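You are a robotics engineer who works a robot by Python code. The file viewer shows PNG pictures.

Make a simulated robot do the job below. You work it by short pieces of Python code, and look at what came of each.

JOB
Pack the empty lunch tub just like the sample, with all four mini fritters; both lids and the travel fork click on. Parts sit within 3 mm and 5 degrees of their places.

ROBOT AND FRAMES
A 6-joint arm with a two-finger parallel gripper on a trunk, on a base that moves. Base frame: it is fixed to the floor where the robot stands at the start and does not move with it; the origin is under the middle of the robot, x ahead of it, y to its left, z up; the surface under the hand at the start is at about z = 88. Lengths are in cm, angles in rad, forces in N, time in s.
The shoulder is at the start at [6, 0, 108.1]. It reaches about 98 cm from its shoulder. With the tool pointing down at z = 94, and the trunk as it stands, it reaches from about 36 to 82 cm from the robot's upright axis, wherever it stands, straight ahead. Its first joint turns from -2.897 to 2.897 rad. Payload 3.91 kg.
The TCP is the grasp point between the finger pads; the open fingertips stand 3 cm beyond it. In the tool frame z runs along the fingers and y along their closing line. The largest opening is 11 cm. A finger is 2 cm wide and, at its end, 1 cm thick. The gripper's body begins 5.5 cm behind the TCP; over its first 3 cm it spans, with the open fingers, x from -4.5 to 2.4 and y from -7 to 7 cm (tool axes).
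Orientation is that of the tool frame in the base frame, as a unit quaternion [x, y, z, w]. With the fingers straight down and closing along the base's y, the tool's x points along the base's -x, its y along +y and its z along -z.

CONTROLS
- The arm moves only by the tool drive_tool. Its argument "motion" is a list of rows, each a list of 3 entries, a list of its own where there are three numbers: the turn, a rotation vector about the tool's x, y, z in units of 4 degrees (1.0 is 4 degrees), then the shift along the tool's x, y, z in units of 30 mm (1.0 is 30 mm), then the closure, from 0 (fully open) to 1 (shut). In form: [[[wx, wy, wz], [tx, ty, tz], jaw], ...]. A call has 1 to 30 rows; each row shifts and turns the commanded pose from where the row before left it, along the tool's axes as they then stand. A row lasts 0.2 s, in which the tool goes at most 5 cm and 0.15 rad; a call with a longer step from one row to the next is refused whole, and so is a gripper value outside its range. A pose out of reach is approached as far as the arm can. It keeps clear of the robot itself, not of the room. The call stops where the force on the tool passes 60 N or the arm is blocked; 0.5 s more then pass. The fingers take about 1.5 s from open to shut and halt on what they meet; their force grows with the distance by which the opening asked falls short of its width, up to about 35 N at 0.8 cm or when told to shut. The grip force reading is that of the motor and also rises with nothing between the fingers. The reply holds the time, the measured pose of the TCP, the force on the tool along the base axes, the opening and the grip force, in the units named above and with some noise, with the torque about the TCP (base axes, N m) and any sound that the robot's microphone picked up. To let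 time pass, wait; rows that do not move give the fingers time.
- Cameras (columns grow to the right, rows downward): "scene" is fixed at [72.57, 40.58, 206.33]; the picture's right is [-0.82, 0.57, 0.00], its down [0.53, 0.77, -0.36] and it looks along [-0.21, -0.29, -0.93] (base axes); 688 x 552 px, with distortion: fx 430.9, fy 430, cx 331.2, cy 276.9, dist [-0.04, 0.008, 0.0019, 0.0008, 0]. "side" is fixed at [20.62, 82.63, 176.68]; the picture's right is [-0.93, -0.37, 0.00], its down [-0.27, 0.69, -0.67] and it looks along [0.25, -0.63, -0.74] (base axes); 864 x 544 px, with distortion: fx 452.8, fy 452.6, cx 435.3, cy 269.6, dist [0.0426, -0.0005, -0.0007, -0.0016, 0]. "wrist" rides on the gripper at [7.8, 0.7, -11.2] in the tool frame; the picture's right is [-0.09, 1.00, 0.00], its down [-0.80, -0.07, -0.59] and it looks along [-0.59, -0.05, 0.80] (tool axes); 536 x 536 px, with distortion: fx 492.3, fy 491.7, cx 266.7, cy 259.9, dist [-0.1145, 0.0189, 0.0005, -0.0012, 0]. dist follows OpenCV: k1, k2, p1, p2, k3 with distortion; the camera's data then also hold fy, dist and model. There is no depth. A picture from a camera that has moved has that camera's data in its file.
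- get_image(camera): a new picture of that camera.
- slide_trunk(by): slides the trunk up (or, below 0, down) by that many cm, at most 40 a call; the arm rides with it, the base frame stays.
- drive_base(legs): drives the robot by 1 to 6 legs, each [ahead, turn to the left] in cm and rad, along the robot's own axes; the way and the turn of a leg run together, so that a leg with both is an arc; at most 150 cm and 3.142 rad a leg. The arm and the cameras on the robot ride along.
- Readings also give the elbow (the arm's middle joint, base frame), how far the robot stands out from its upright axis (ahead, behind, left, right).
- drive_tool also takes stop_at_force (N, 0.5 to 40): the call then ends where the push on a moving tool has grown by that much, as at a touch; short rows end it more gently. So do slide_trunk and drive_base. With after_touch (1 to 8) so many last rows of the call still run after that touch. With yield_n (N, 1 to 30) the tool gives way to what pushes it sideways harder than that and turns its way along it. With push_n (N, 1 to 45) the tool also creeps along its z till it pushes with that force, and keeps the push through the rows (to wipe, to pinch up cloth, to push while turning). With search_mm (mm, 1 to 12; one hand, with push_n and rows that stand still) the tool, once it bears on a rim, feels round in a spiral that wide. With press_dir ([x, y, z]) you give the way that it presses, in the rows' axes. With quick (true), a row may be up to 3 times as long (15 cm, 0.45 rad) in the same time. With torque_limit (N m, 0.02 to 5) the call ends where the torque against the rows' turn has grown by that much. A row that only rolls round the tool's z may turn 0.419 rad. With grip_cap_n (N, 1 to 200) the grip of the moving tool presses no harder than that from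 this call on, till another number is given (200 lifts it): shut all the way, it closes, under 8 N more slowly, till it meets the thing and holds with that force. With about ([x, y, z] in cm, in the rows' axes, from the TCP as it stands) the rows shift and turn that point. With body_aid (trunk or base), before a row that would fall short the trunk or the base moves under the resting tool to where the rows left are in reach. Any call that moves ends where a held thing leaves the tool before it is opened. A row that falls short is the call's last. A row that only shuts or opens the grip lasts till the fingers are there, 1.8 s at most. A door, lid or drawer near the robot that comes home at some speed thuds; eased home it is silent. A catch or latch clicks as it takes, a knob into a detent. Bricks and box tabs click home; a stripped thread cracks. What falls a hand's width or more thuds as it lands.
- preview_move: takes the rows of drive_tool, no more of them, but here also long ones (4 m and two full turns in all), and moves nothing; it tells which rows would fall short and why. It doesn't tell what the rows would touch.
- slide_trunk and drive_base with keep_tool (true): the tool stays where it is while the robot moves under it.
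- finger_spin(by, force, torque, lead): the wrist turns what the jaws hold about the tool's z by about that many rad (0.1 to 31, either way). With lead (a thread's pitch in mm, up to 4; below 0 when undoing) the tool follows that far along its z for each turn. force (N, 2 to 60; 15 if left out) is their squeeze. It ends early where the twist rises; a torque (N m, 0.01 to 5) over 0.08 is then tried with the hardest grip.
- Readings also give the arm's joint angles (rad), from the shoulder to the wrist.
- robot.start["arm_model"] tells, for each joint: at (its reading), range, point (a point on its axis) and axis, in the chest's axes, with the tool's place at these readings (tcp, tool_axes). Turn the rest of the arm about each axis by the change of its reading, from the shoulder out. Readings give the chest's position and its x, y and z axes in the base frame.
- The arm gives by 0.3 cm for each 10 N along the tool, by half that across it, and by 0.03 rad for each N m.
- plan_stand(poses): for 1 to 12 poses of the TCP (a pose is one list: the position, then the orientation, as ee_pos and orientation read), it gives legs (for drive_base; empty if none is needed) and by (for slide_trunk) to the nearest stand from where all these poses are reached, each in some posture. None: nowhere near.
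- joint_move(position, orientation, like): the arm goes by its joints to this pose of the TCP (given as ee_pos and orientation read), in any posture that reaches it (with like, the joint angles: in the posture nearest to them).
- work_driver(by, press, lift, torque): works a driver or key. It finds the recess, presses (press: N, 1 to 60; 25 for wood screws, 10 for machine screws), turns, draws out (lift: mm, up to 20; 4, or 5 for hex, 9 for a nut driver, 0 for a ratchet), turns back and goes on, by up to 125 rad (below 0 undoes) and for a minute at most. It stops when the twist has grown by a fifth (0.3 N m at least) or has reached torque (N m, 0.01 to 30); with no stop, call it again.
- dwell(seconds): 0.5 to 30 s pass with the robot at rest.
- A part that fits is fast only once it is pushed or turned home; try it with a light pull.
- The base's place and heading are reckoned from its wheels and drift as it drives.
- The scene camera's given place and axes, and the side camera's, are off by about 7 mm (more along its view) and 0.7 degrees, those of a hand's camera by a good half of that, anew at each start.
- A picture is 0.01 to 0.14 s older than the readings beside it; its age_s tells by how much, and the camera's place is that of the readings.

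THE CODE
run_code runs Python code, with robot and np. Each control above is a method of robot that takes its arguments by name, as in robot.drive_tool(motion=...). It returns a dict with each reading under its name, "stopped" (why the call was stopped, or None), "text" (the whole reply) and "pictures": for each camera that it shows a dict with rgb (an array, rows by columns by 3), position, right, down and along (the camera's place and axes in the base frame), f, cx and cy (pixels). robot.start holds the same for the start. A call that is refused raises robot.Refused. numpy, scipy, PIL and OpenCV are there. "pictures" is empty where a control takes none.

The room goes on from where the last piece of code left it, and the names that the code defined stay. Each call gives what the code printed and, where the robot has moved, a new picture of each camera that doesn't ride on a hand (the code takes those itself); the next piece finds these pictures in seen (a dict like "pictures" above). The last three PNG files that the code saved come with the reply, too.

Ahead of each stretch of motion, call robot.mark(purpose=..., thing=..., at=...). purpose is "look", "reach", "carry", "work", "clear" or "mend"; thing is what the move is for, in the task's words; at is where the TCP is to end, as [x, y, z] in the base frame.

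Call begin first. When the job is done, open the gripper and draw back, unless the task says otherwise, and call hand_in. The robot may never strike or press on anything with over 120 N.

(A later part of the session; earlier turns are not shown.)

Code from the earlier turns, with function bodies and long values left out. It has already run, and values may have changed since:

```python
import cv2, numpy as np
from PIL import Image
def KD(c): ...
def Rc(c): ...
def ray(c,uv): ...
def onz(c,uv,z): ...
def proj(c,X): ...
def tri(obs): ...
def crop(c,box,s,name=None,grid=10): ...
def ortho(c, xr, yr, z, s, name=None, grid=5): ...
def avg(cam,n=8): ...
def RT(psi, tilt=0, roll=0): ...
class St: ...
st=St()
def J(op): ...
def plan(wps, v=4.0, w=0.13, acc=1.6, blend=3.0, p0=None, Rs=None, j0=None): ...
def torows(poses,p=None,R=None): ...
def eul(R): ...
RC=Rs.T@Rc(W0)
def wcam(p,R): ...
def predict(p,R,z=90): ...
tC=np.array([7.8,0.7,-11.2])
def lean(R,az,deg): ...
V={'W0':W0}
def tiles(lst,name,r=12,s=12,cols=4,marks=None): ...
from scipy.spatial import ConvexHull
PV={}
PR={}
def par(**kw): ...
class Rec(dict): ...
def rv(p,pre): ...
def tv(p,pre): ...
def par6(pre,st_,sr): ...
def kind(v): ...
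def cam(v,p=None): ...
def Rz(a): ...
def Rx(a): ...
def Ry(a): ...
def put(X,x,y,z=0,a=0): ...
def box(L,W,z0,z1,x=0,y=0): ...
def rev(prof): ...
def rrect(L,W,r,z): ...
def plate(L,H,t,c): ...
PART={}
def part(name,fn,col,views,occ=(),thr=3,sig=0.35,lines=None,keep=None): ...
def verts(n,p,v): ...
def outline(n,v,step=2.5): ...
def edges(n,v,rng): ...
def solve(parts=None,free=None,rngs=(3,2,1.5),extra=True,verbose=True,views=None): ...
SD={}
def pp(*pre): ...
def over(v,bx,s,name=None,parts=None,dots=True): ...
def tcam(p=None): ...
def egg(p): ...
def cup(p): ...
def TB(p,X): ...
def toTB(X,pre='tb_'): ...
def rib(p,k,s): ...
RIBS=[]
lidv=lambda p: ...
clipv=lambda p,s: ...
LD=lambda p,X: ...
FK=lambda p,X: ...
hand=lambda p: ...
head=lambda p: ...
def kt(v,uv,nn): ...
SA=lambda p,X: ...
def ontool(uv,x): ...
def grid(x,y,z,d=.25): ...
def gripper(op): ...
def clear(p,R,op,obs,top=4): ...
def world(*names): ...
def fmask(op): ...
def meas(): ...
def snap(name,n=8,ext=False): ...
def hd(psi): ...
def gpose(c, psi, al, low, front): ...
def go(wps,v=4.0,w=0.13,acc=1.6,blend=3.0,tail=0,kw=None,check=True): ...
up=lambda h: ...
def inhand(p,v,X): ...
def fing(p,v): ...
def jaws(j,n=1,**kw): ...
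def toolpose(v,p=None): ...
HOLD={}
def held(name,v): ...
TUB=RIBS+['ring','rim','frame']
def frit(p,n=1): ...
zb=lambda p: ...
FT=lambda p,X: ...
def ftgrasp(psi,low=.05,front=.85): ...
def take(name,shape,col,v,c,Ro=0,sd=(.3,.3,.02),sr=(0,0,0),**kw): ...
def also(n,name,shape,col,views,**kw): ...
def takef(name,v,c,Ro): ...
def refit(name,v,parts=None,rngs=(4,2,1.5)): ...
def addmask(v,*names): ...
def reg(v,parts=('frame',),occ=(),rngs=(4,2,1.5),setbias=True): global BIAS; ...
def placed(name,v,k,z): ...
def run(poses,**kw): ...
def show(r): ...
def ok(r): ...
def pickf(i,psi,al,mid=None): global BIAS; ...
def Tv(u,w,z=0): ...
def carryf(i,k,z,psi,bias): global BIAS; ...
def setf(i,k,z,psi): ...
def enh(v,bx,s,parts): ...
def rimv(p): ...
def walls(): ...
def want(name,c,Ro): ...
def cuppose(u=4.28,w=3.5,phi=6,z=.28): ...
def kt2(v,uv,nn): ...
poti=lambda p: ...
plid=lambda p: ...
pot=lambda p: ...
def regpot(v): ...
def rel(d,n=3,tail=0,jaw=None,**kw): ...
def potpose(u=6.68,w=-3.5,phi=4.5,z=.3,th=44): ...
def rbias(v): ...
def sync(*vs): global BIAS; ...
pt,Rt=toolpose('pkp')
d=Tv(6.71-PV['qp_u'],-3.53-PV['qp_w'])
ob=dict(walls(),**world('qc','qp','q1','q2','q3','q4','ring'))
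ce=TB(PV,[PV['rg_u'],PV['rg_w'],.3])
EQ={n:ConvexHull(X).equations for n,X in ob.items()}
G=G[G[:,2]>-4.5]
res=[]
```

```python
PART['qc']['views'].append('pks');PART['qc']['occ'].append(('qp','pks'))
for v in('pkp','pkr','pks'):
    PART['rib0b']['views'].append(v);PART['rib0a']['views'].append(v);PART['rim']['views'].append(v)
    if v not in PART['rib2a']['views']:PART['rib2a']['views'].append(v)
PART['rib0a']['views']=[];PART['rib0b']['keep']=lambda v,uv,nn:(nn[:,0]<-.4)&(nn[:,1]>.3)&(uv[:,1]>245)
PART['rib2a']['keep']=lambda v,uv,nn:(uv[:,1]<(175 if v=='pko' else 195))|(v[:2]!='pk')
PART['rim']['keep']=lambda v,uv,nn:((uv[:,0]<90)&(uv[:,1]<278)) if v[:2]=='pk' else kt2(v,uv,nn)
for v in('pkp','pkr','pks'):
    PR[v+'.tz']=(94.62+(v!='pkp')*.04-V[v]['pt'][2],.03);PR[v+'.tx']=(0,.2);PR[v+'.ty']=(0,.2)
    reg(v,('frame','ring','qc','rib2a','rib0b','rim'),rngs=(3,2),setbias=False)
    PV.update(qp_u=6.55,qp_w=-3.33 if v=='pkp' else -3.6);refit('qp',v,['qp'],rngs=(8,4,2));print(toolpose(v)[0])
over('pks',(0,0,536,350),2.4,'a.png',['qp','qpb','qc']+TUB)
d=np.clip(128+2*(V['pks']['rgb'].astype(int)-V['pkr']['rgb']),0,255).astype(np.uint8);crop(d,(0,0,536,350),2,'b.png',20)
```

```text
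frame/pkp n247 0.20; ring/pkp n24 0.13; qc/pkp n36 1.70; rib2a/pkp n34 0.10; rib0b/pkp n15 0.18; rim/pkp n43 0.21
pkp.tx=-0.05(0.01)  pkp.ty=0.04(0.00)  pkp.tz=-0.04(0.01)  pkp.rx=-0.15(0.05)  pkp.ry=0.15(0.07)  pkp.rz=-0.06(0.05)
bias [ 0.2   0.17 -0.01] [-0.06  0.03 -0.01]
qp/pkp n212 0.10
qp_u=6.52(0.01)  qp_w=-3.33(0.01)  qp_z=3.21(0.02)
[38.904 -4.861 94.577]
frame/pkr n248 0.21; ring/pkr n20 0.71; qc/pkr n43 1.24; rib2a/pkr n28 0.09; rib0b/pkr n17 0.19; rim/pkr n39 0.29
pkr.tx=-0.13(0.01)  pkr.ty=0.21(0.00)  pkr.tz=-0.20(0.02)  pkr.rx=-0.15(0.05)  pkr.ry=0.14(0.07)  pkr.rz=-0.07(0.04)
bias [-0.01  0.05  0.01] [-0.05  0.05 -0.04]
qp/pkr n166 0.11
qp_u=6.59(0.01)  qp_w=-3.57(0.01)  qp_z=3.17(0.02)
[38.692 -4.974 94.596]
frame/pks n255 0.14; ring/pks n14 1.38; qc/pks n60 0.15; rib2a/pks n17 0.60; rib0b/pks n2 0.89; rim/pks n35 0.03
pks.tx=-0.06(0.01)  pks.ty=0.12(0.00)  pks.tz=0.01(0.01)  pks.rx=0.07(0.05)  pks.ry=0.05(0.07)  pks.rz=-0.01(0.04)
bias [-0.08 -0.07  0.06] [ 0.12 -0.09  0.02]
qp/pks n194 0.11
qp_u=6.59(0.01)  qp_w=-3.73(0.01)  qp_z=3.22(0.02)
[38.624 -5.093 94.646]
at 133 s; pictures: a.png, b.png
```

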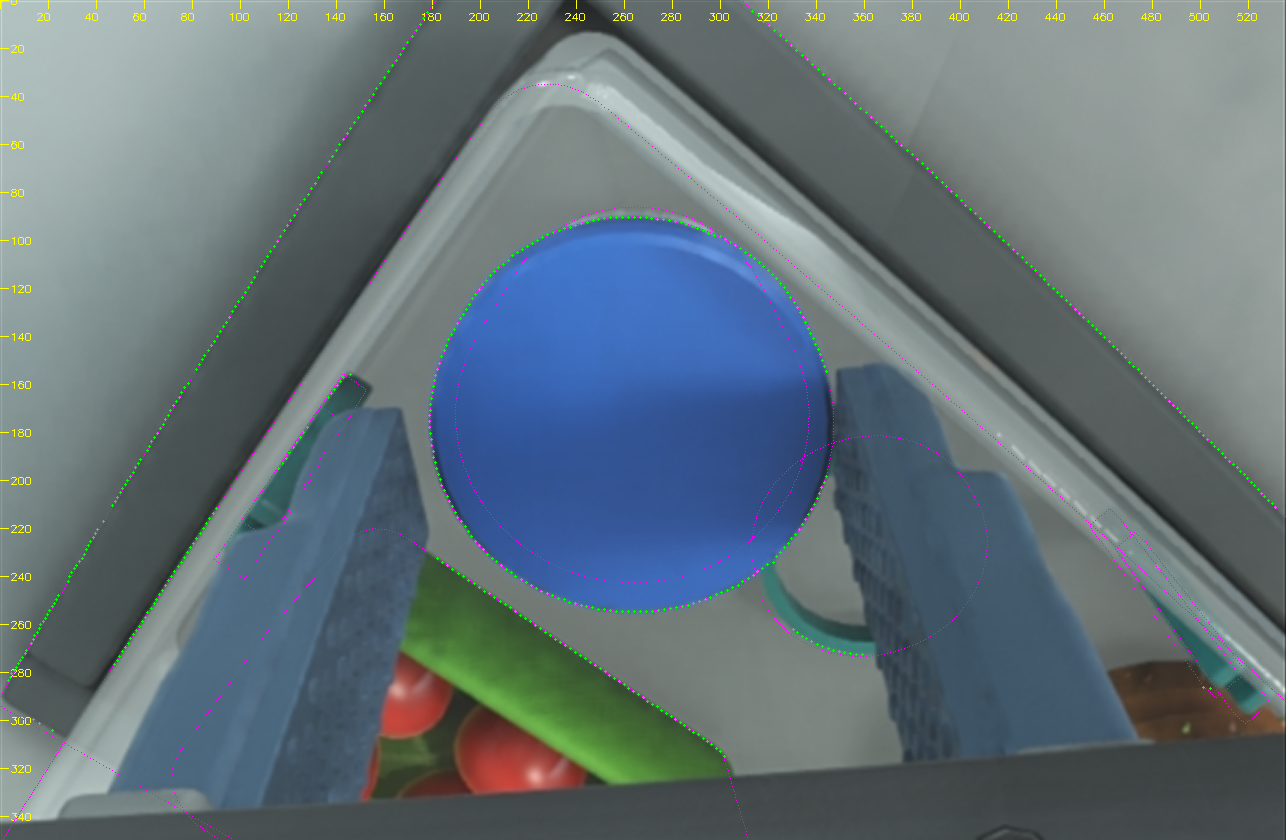

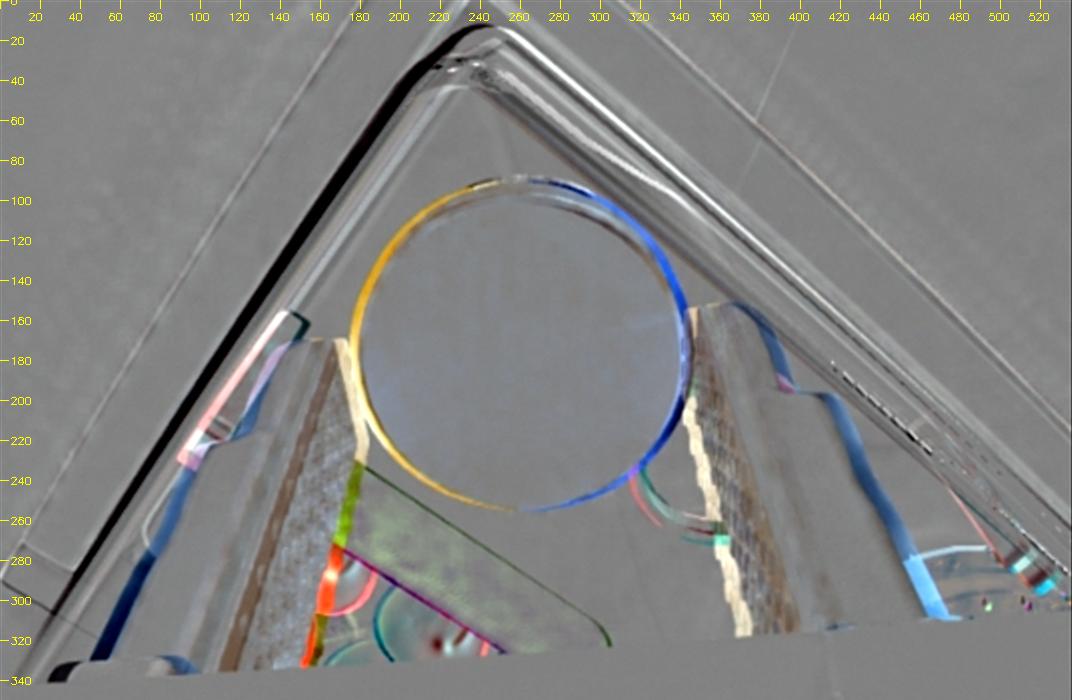

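```python
PV.update(qp_u=6.61,qp_w=-3.56,qp_z=3.2)
def freeze():
    for k in PV:
        if '.' not in k and PR[k][1]>0: PR[k]=(PV[k],max(.015,min(SD.get(k,PR[k][1])*1.5,PR[k][1])))
    for n in PART:PART[n]['views']=[]
OLD={n:list(PART[n]['views']) for n in PART};PV0=dict(PV)
freeze()
for n in('rib0b','rib2a','rim','q2','q3','q4'):PART[n]['keep']=None
par(tb_x=(PV['tb_x']-.08,.1),tb_y=(PV['tb_y']+.03,.1),tb_a=(PV['tb_a']-.2,.5))
for k in('qp_u','qp_w','qc_u','qc_w','q2_u','q2_w','q3_u','q3_w'):PR[k]=(PV[k],.06)
res=[]
G=gripper(4.8);G=G[G[:,2]>-4.5]
for psi in range(34,47,2):
    for al in(-15,-20,-25):
        for fr in(.65,.75):
            p,R=gpose(ce,psi,al,1.2,fr);X=G@R.T+p
            o=sorted((round((X@e[:,:3].T+e[:,3]).max(1).min(),2),n) for n,e in EQ.items() if n in('qc','qp','q2','side-1','rib0b'))
            res.append((o[0][0],psi,al,fr,[(float(a),b) for a,b in o[:3]]))
res.sort(reverse=True)
for r_ in res[:8]:print(r_)
robot.mark(purpose='reach',thing='egg',at=[PV['eg_x'],PV['eg_y'],93.5])
BIAS=np.array([-.05,-.02,.04]);here=st.p+BIAS
ok(go([(here+up(3)+Tv(-.25,.25),None,None),([39.5,-2.5,105],RT(43,-8),None)],blend=1.5,acc=1.2))
snap('t1',ext=True)
over('t1',(0,0,536,350),2.4,'a.png',['qp','qc','q2','q3']+TUB)
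```

```text
(np.float64(0.34), 44, -25, 0.65, [(0.34, 'rib0b'), (0.38, 'side-1'), (0.4, 'qc')])
(np.float64(0.33), 44, -20, 0.65, [(0.33, 'rib0b'), (0.38, 'side-1'), (0.5, 'qc')])
(np.float64(0.33), 42, -25, 0.65, [(0.33, 'rib0b'), (0.43, 'qc'), (0.45, 'side-1')])
(np.float64(0.32), 42, -15, 0.65, [(0.32, 'rib0b'), (0.45, 'side-1'), (0.5, 'qp')])
(np.float64(0.32), 42, -20, 0.75, [(0.32, 'rib0b'), (0.37, 'side-1'), (0.4, 'qp')])
(np.float64(0.32), 42, -20, 0.65, [(0.32, 'rib0b'), (0.45, 'side-1'), (0.5, 'qp')])
(np.float64(0.32), 42, -25, 0.75, [(0.32, 'rib0b'), (0.37, 'side-1'), (0.46, 'qp')])
(np.float64(0.31), 40, -15, 0.75, [(0.31, 'qp'), (0.31, 'rib0b'), (0.45, 'side-1')])
rows 6 t 134.9 pos [39.43, -2.51, 105.34] cmd [ 39.55  -2.48 104.96] ypr [43.28  7.9  -0.32] F [0.5, 0.9, -0.6] T [-0.02, 0.0, 0.0] open 5.47 grip 0.0
t1 tcp from cam [ 39.49  -2.66 105.28] [43.02  8.03 -0.25] bias [-0.06 -0.18  0.32] [-0.2  -0.14  0.06]
at 135 s; pictures: scene, side, a.png
```

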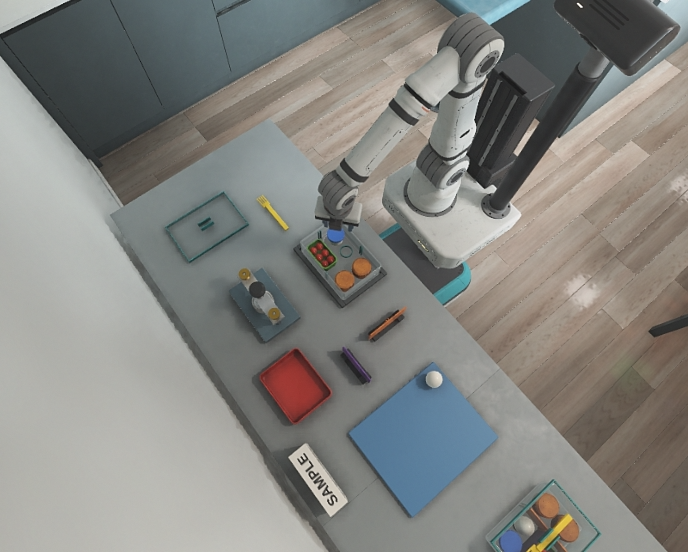

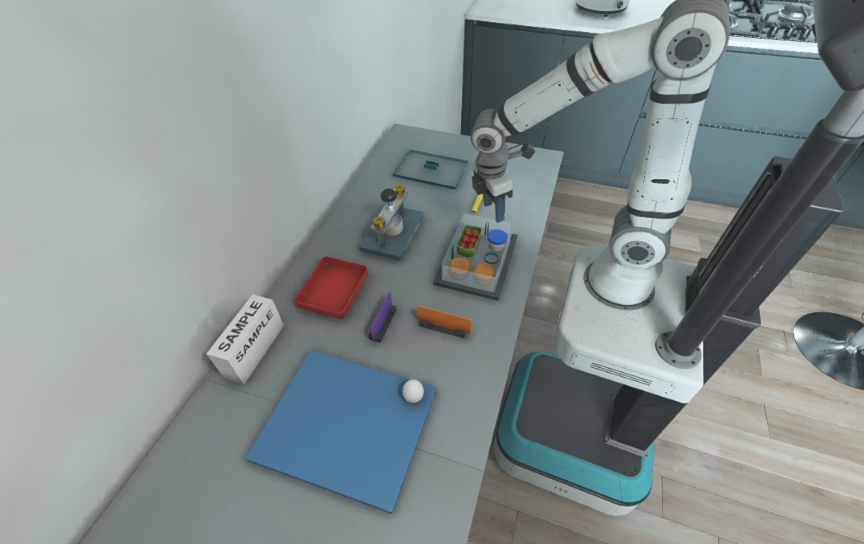

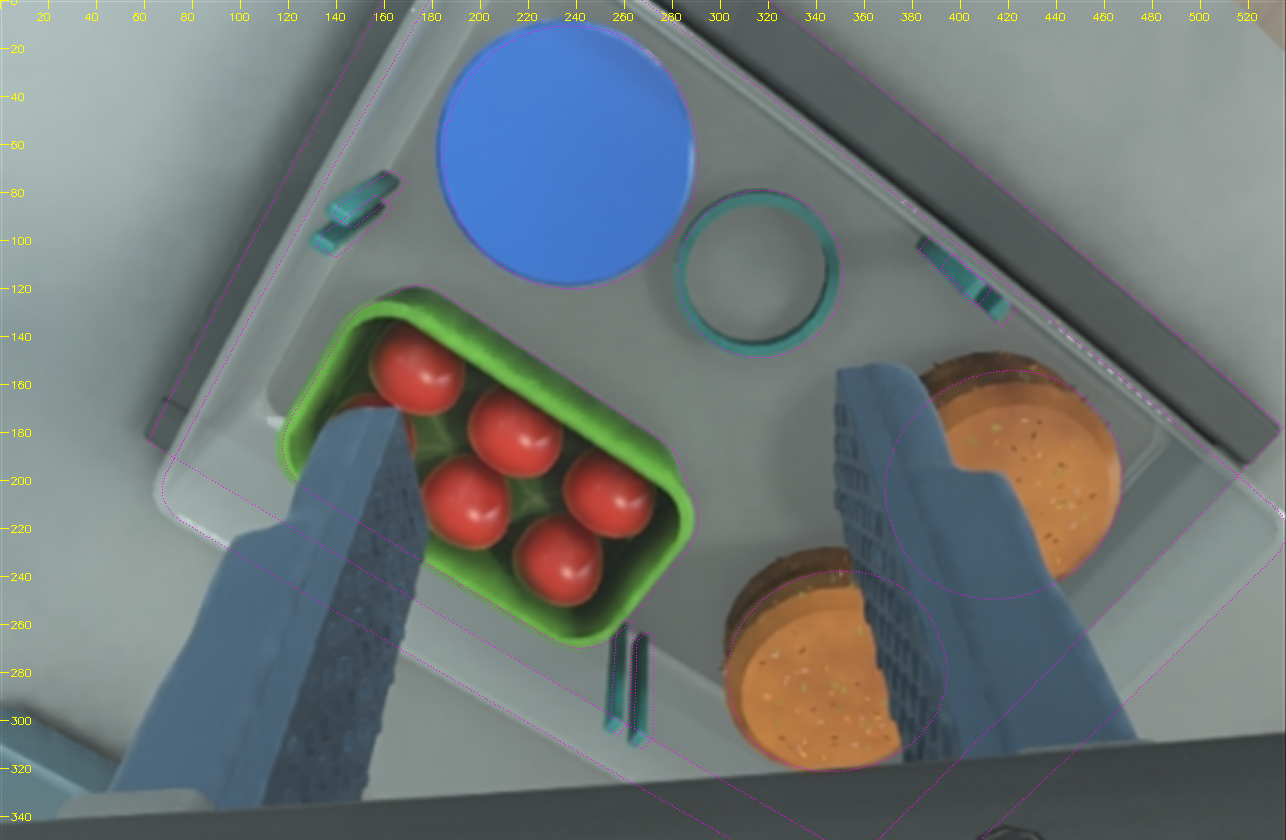

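```python
def toolpose(v,p=None):
    c=V[v]
    if 'Rt' not in c:
        c['Rt']=Rc(c)@RC.T;c['pt']=c['position']-c['Rt']@tC
    if v+'.tx' not in PV: par6(v+'.',0.09,0.1)
    p=PV if p is None else p
    return c['pt']+tv(p,v+'.'),rv(p,v+'.')@c['Rt']
par6('t1.',.1,.1);PV['t1.ty']=.08
PART['rib0a']['occ']=['rib0b'];PART['rib0b']['occ']=['rib0a'];PART['rib2a']['occ']=['rib2b'];PART['rib2b']['occ']=['rib2a'];PART['rib1b']['occ']=['qc']
PART['q1']['occ']=['q2'];PART['q4']['occ']=['q3'];PART['q3']['occ']=[]
for n in('q2','q3'):PART[n]['keep']=lambda v,uv,nn:nn[:,1]>0
for k in('q1_u','q1_w','q4_u','q4_w'):PR[k]=(PV[k],.06)
PART['rim']['keep']=lambda v,uv,nn:(nn[:,1]>.2)|((v=='t1')&(uv[:,0]<90)&(uv[:,1]>185))
TP=RIBS+['ring','rim','frame','qp','qc','q1','q2','q3','q4']
for n in TP:PART[n]['views']=['t1']
solve(TP,free=['t1.','tb_x','tb_y','tb_a','qp_','qc_','q1_','q2_','q3_','q4_'],extra=False,rngs=(4,3,2,1.5));pp('t1.','tb_','qp_','qc_','q1_','q2_','q3_','q4_')
over('t1',(0,0,536,350),2.4,'b.png',TP)
BIAS=toolpose('t1')[0]-st.p;BIAS[2]=.1
cg=np.array([PV['eg_x'],PV['eg_y'],zb(PV)]);p,R=gpose(cg,42,-15,1.25,.75)
ok(go([(p+[0,-3,8.5],R,J(6)),(p+up(4),R,None)],blend=3))
snap('ega');reg('ega',('egg',),rngs=(9,5,2))
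over('ega',(0,0,536,350),2,'a.png',['egg','board'])
```

```text
rib0a/t1 n4 0.59; rib0b/t1 n10 0.82; rib1a/t1 n42 0.21; rib1b/t1 n32 0.29; rib2a/t1 n19 0.27; rib2b/t1 n19 0.23; ring/t1 n90 0.21; rim/t1 n86 0.18; frame/t1 n191 0.09; qp/t1 n142 0.34; qc/t1 n166 0.18; q1/t1 n21 0.19; q2/t1 n18 0.04; q3/t1 n18 0.09; q4/t1 n23 0.12
t1.tx=-0.02(0.02)  t1.ty=0.17(0.03)  t1.tz=-0.12(0.01)  t1.rx=0.00(0.08)  t1.ry=-0.02(0.08)  t1.rz=0.05(0.06)
tb_x=41.35(0.01)  tb_y=1.31(0.01)  tb_a=-87.26(0.08)  tb_L=20.47(0.02)  tb_W=13.82(0.03)  tb_H=6.55(0.02)  tb_r=0.75(0.04)  tb_f=0.32(0.02)
qp_u=6.63(0.01)  qp_w=-3.60(0.01)  qp_z=3.22(0.02)
qc_u=4.09(0.01)  qc_w=3.53(0.02)  qc_z=0.27(0.04)  qc_a=-0.09(0.17)
q1_u=-6.08(0.03)  q1_w=-3.19(0.02)  q1_z=0.33(0.04)
q2_u=-6.03(0.02)  q2_w=-3.20(0.03)  q2_z=1.97(0.03)
q3_u=-6.05(0.03)  q3_w=3.18(0.03)  q3_z=2.02(0.04)
q4_u=-6.21(0.02)  q4_w=3.24(0.03)  q4_z=0.29(0.04)
rows 15 t 138.4 pos [42.11, 44.79, 97.65] cmd [42.43 44.62 97.44] ypr [42.15 14.93 -0.4 ] F [0.0, 0.1, -0.2] T [-0.01, -0.03, -0.02] open 6.07 grip 0.1
ega tcp from cam [42.27 44.55 97.59] [42.03 15.05 -0.35] bias [-0.16 -0.07  0.15] [-0.28 -0.19  0.12]
egg/ega n148 0.22
ega.tx=-0.09(0.01)  ega.ty=0.03(0.01)  ega.tz=-0.12(0.03)  ega.rx=0.01(0.10)  ega.ry=0.00(0.10)  ega.rz=-0.00(0.10)
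bias [-0.24 -0.04  0.03] [-0.27 -0.19  0.12]
at 138 s; pictures: scene, side, b.png, a.png
```

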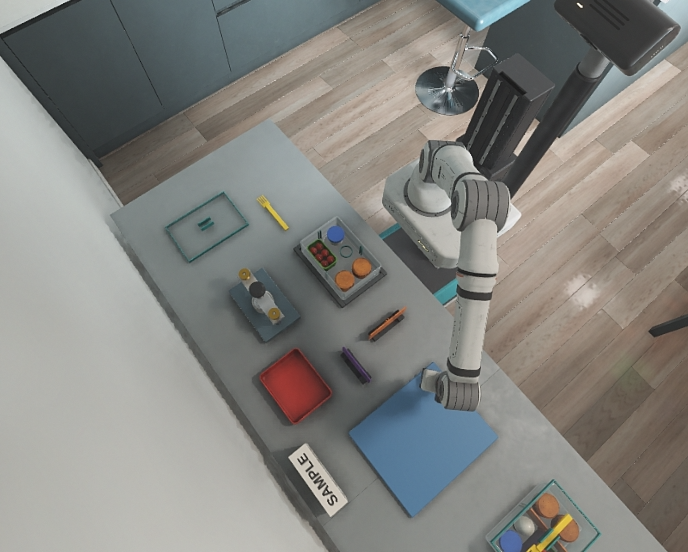

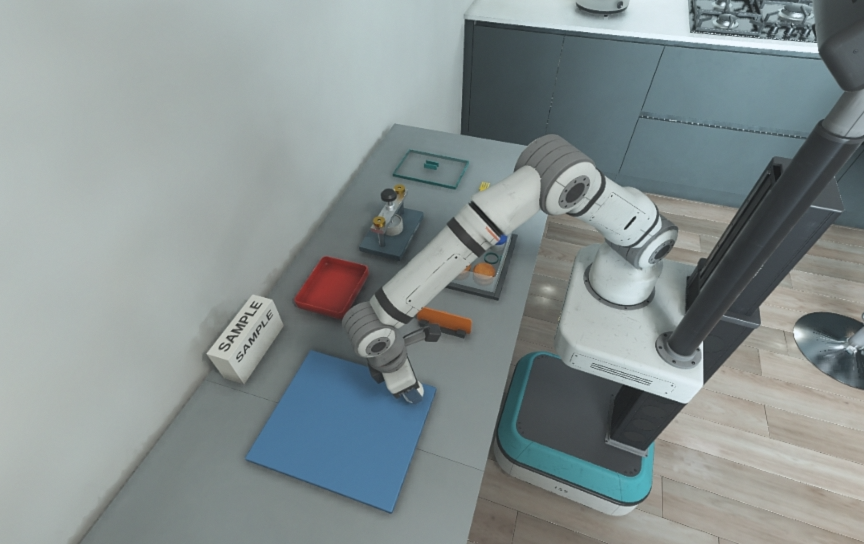

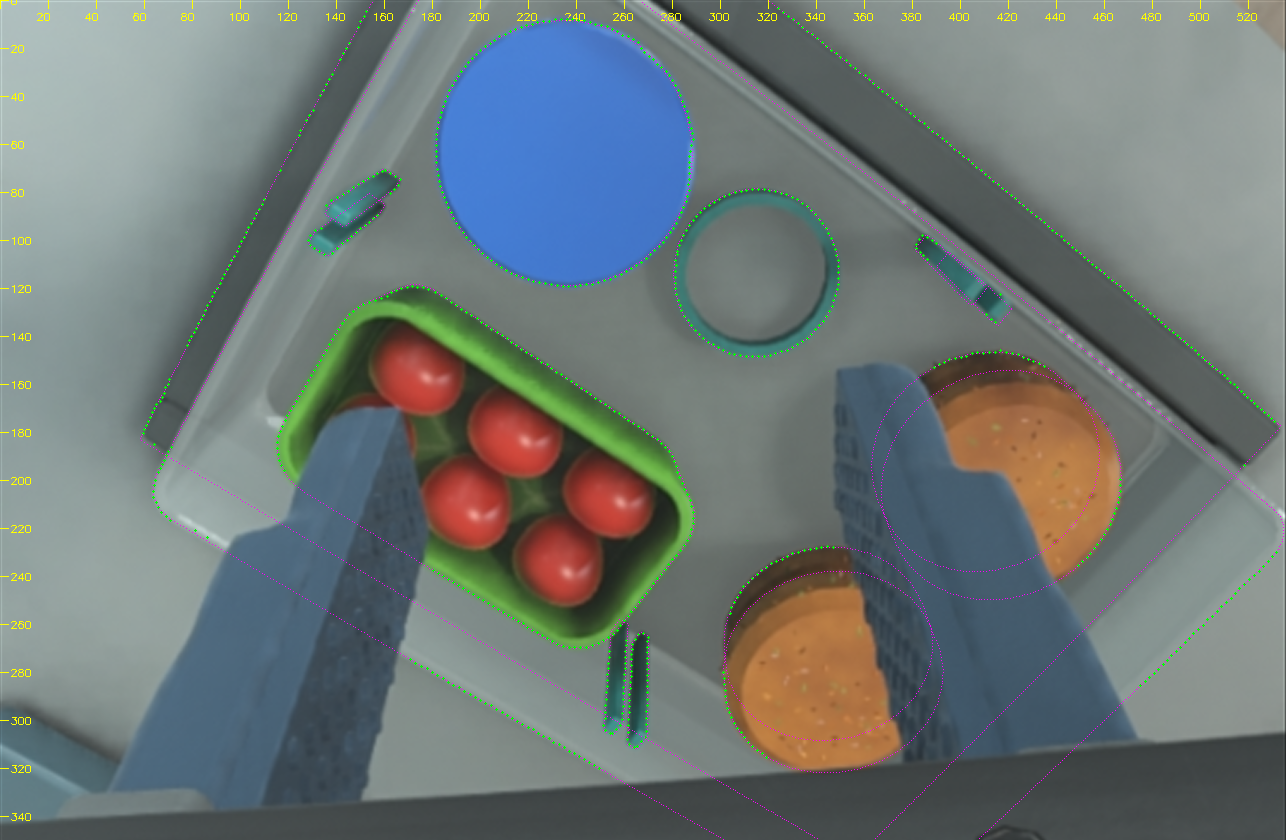

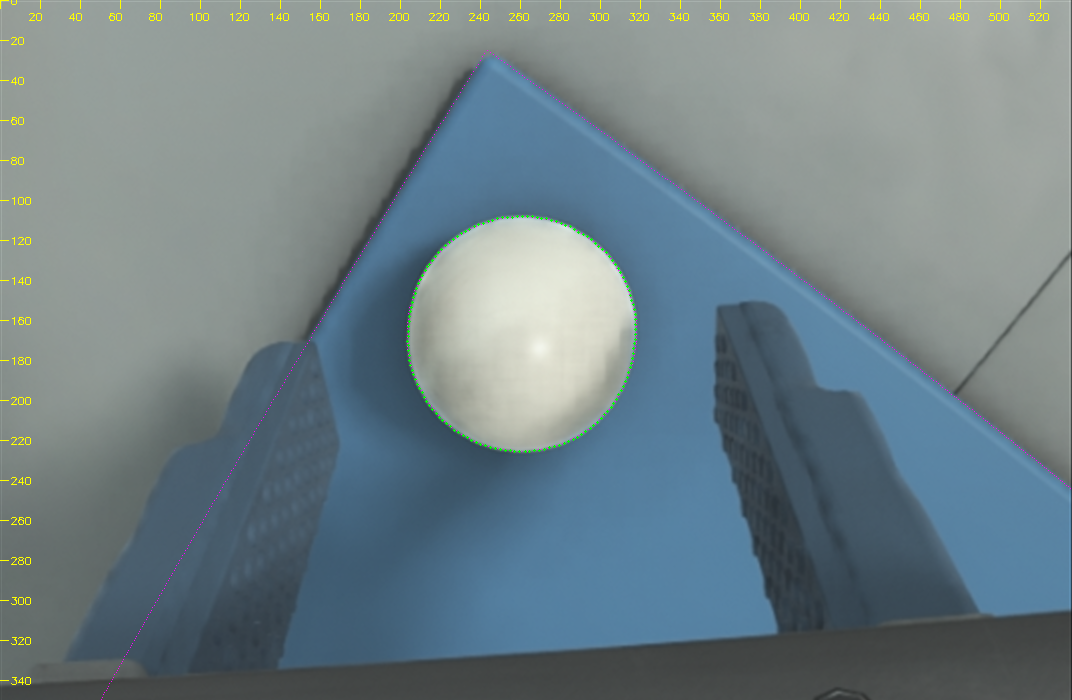

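```python
sync('t1','ega')
ok(go([(p,R,None)],v=1.5,acc=.6));jaws(1.,grip_cap_n=15);snap('egc')
take('hg',egg,(1,1,.5),'egc',cg,42,sd=(.3,.3,.1),sr=(.3,1,0));refit('hg','egc',rngs=(9,5,2))
h,Rh=HOLD['hg'](PV);print(h,h+Rh@[0,0,2.45])
over('egc',(0,0,536,350),2,'a.png',['hg'])
```

```text
synced [-0.238 -0.178  0.116]
rows 5 t 139.8 pos [42.46, 44.72, 93.69] cmd [42.35 44.6  93.54] ypr [42.38 15.1   0.18] F [-0.1, -0.7, -0.3] T [-0.01, 0.04, -0.03] open 6.07 grip 0.0
t 141.3 pos [42.51, 44.72, 93.59] cmd [42.35 44.6  93.54] ypr [41.87 15.05  0.22] F [0.1, -0.1, 0.0] T [0.01, 0.0, -0.02] open 4.21 grip 12.5
    ['mean force: [0.08, -0.11, 0.21]']
egc tcp from cam [42.44 44.55 93.55] [41.69 15.14  0.19] bias [ 0.09 -0.05  0.01] [ 0.04  0.23 -0.36]
hg/egc n121 0.18
hg_tx=-0.05(0.03)  hg_ty=-0.08(0.01)  hg_tz=0.05(0.03)  hg_rx=0.00(0.29)  hg_ry=-0.01(0.79)  hg_rz=0.00(0.00)
[-0.107 -0.006  4.498] [0.534 0.002 2.134]
at 141 s; pictures: scene, side, a.png
```

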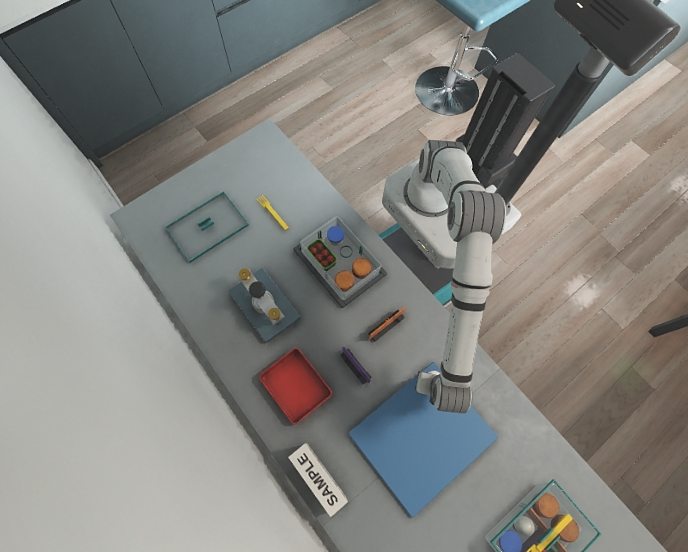

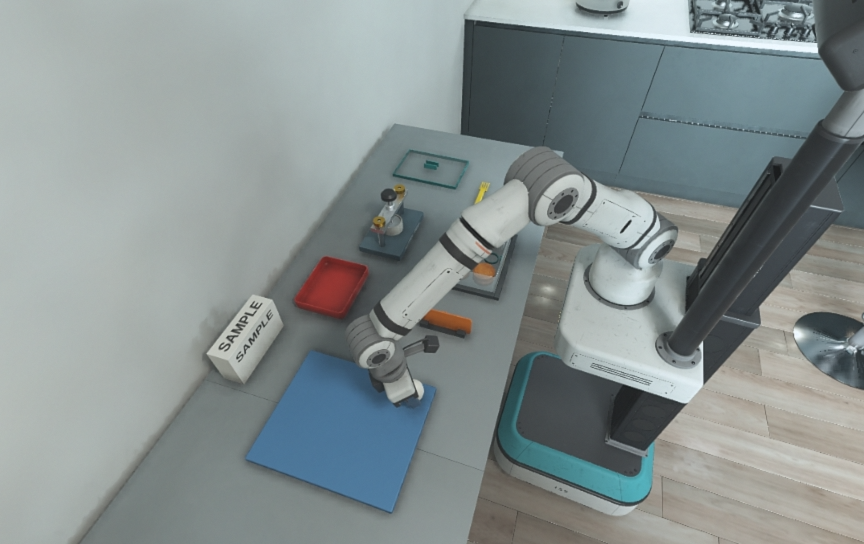

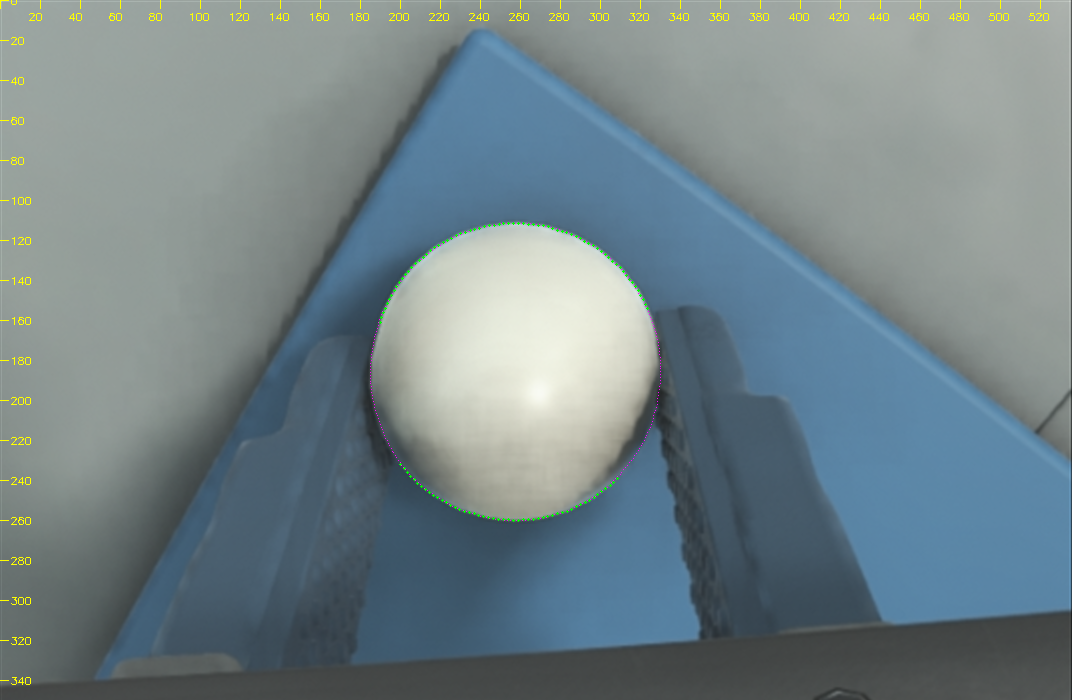

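```python
ce=TB(PV,[PV['rg_u'],PV['rg_w'],.3]);q,Rq=want('hg',ce,42)
robot.mark(purpose='carry',thing='egg',at=q.tolist())
rel([0,0,1.0],n=2,grip_cap_n=20);snap('egd',ext=True);refit('hg','egd')
def hp(v):
    g=V[v]['rgb'].astype(float).mean(2);g=g-cv2.GaussianBlur(g,(0,0),6);return np.repeat(np.clip(128+25*g,0,255).astype(np.uint8)[...,None],3,2)
c=proj(cam('egd_d'),cg)
Image.fromarray(np.hstack([crop(hp(v),(170,95,350,275),2.7,grid=0) for v in('egc','egd')]+[crop(V['egd_d'],(int(c[0])-27,int(c[1])-40,int(c[0])+27,int(c[1])+14),9)])).save('a.png')
```

```text
t 142.1 pos [42.29, 44.65, 94.74] cmd [42.35 44.6  94.54] ypr [41.87 15.05  0.22] F [-0.3, 0.8, -0.2] T [0.02, -0.02, 0.04] open 4.17 grip 20.7
egd tcp from cam [42.41 44.49 94.68] [41.79 15.18  0.21] bias [ 0.07 -0.11  0.14] [ 0.03  0.27 -0.27]
hg/egd n118 0.19
hg_tx=-0.05(0.04)  hg_ty=-0.08(0.01)  hg_tz=0.04(0.03)  hg_rx=0.01(0.29)  hg_ry=0.14(0.90)  hg_rz=0.00(0.00)
at 142 s; pictures: scene, side, a.png
```

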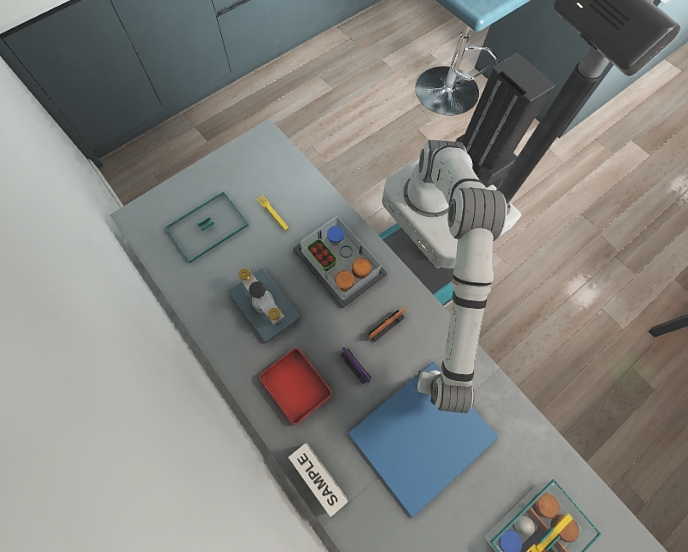

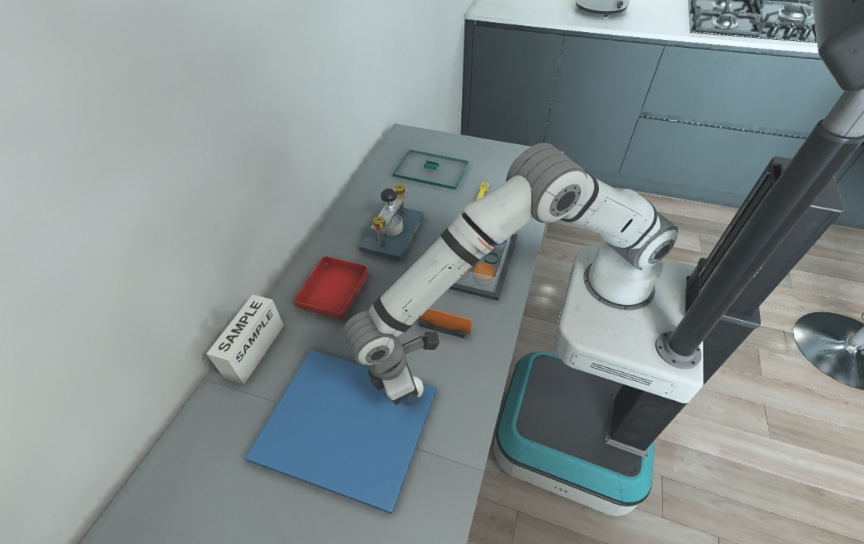

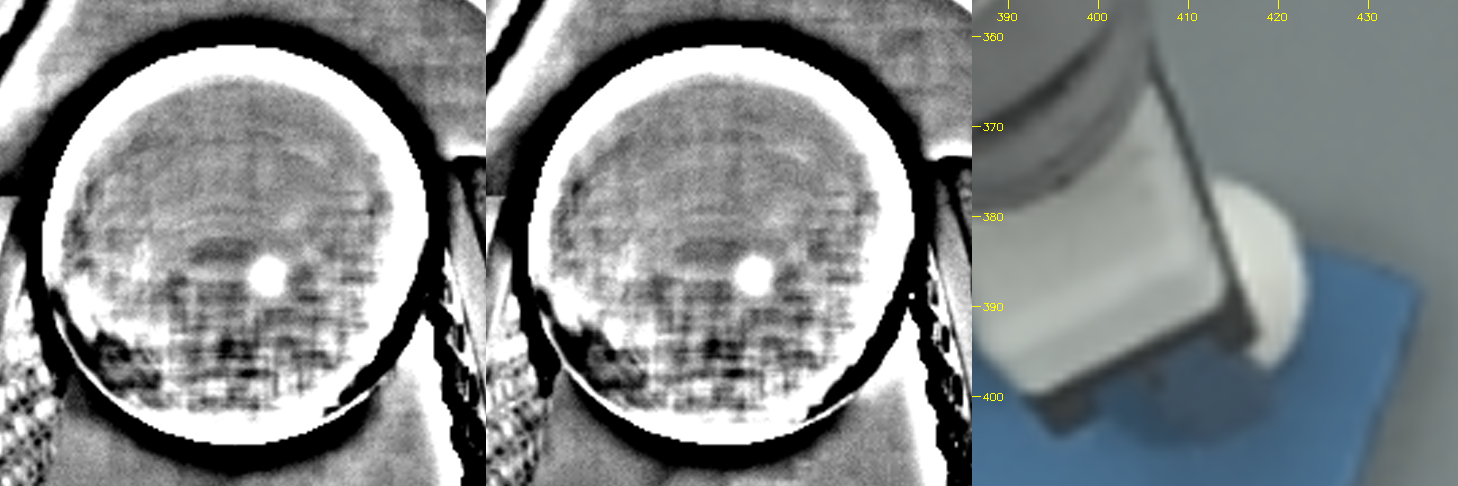

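```python
BIAS=np.array([0,-.03,.03]);here=st.p+BIAS
ob=dict(walls(),**world('qc','qp','q1','q2','q3','q4','ring'));print(clear(q,Rq,4.8,ob))
ok(go([([here[0],here[1]-1,101.7],None,None),(q*[1,1,0]+Tv(0,.4,101.7),Rq,None),(q+Tv(0,.2,4.8),Rq,None)],blend=[2.5,2.5],v=3.2,acc=1.0))
snap('egj');refit('hg','egj');reg('egj',('frame','qp'),occ=['hg'],rngs=(9,5,2));print(toTB(held('hg','egj')[0]))
over('egj',(0,0,536,350),2.4,'a.png',['hg']+TP)
```

```text
[('rib0b', 0.32), ('rib0a', 0.37), ('side-1', 0.44), ('qp', 0.44)]
rows 21 t 146.7 pos [38.97, 0.63, 97.53] cmd [38.92  0.49 97.54] ypr [41.87 15.05  0.22] F [0.5, 0.5, -0.8] T [0.03, 0.03, -0.01] open 4.17 grip 20.5
egj tcp from cam [39.02  0.57 97.52] [41.77 15.1   0.31] bias [ 0.1   0.08 -0.02] [0.12 0.04 0.05]
hg/egj n122 0.18
hg_tx=-0.05(0.03)  hg_ty=-0.08(0.01)  hg_tz=0.06(0.03)  hg_rx=0.00(0.29)  hg_ry=0.08(0.81)  hg_rz=0.00(0.00)
frame/egj n140 0.07; qp/egj n168 0.16
egj.tx=-0.03(0.01)  egj.ty=-0.02(0.01)  egj.tz=-0.07(0.03)  egj.rx=0.01(0.10)  egj.ry=0.05(0.09)  egj.rz=0.06(0.05)
bias [ 0.06  0.06 -0.08] [0.14 0.09 0.11]
[ 1.311 -3.251  5.002]
at 147 s; pictures: scene, side, a.png
```

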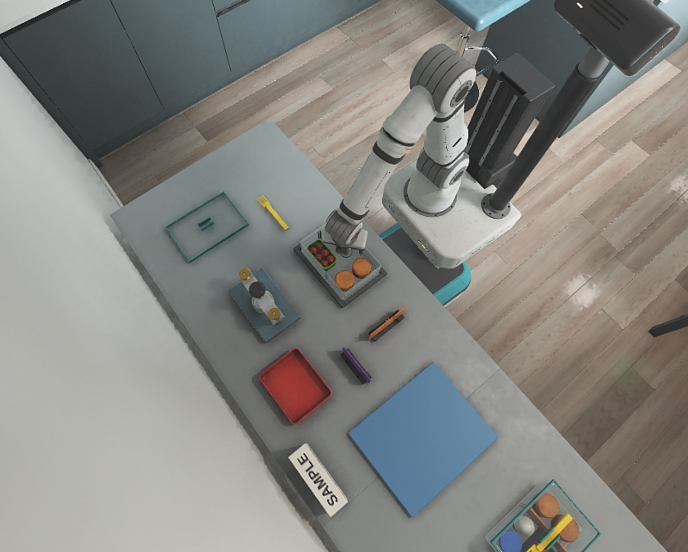

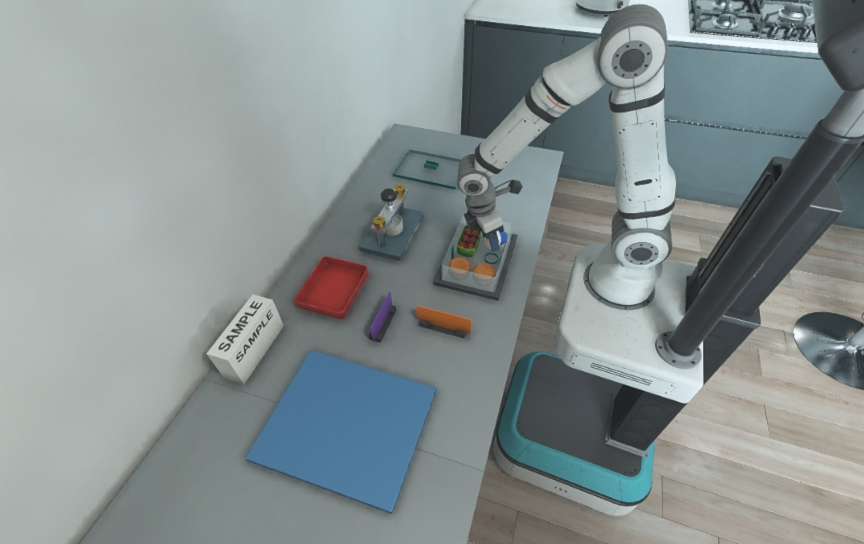

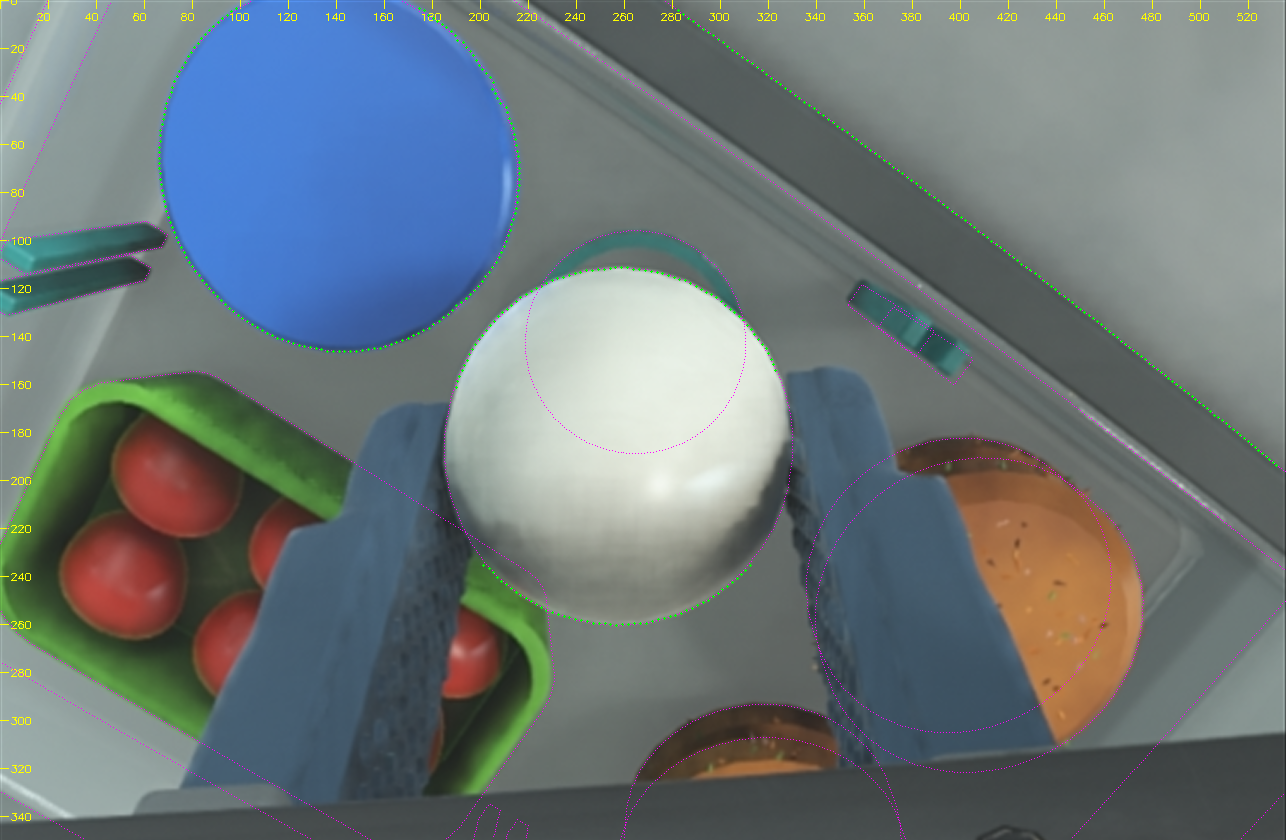

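```python
q,Rq=want('hg',ce,42)
ok(go([(q+up(.9),Rq,None)],v=1.5,acc=.6))
snap('egk');reg('egk',('frame','qp'),occ=['hg'],rngs=(9,5,2));print(toTB(held('hg','egk')[0]))
r=go([(q+up(.6),Rq,None),(q+up(-.2),Rq,None)],v=.25,acc=.25,blend=.1,tail=1,kw=dict(stop_at_force=3))
snap('egl');refit('hg','egl');reg('egl',('frame','qp'),occ=['hg'],rngs=(9,5,2));print(toTB(held('hg','egl')[0]))
over('egl',(0,0,536,350),2,'a.png',['hg']+TP)
```

```text
rows 5 t 148.0 pos [38.74, 0.47, 93.75] cmd [38.65  0.39 93.74] ypr [41.77 15.16  0.25] F [-0.8, 0.4, -0.2] T [0.02, 0.02, 0.02] open 4.17 grip 20.2
egk tcp from cam [38.67  0.35 93.52] [41.77 15.11  0.27] bias [ 0.01 -0.04 -0.22] [0.02 0.09 0.07]
frame/egk n134 0.12; qp/egk n201 0.23
egk.tx=0.11(0.01)  egk.ty=0.04(0.01)  egk.tz=0.07(0.02)  egk.rx=0.01(0.10)  egk.ry=0.09(0.09)  egk.rz=0.10(0.05)
bias [ 0.12  0.   -0.15] [0.03 0.18 0.16]
[ 1.456 -3.465  1.136]
rows 6 t 149.8 pos [38.6, 0.47, 92.95] cmd [38.59  0.44 92.7 ] ypr [41.75 15.1   0.1 ] F [-0.5, -0.1, 0.6] T [-0.02, -0.02, 0.03] open 4.17 grip 19.9
    ["stopped in row 6: the force on the tool changed by as much as was asked; the commanded pose now lies on the row's line, as far along as the tool got"]
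egl tcp from cam [38.65  0.37 92.7 ] [41.87 15.09  0.24] bias [ 0.06 -0.07 -0.25] [0.02 0.05 0.17]
hg/egl n109 0.18
hg_tx=-0.05(0.03)  hg_ty=-0.08(0.01)  hg_tz=0.05(0.03)  hg_rx=-0.00(0.29)  hg_ry=0.10(0.79)  hg_rz=0.00(0.00)
frame/egl n134 0.18; qp/egl n166 0.20
egl.tx=-0.00(0.01)  egl.ty=0.06(0.01)  egl.tz=-0.02(0.02)  egl.rx=0.02(0.10)  egl.ry=0.10(0.09)  egl.rz=0.05(0.05)
bias [ 0.06 -0.   -0.27] [0.04 0.16 0.22]
[ 1.406 -3.585  0.218]
at 150 s; pictures: scene, side, a.png
```

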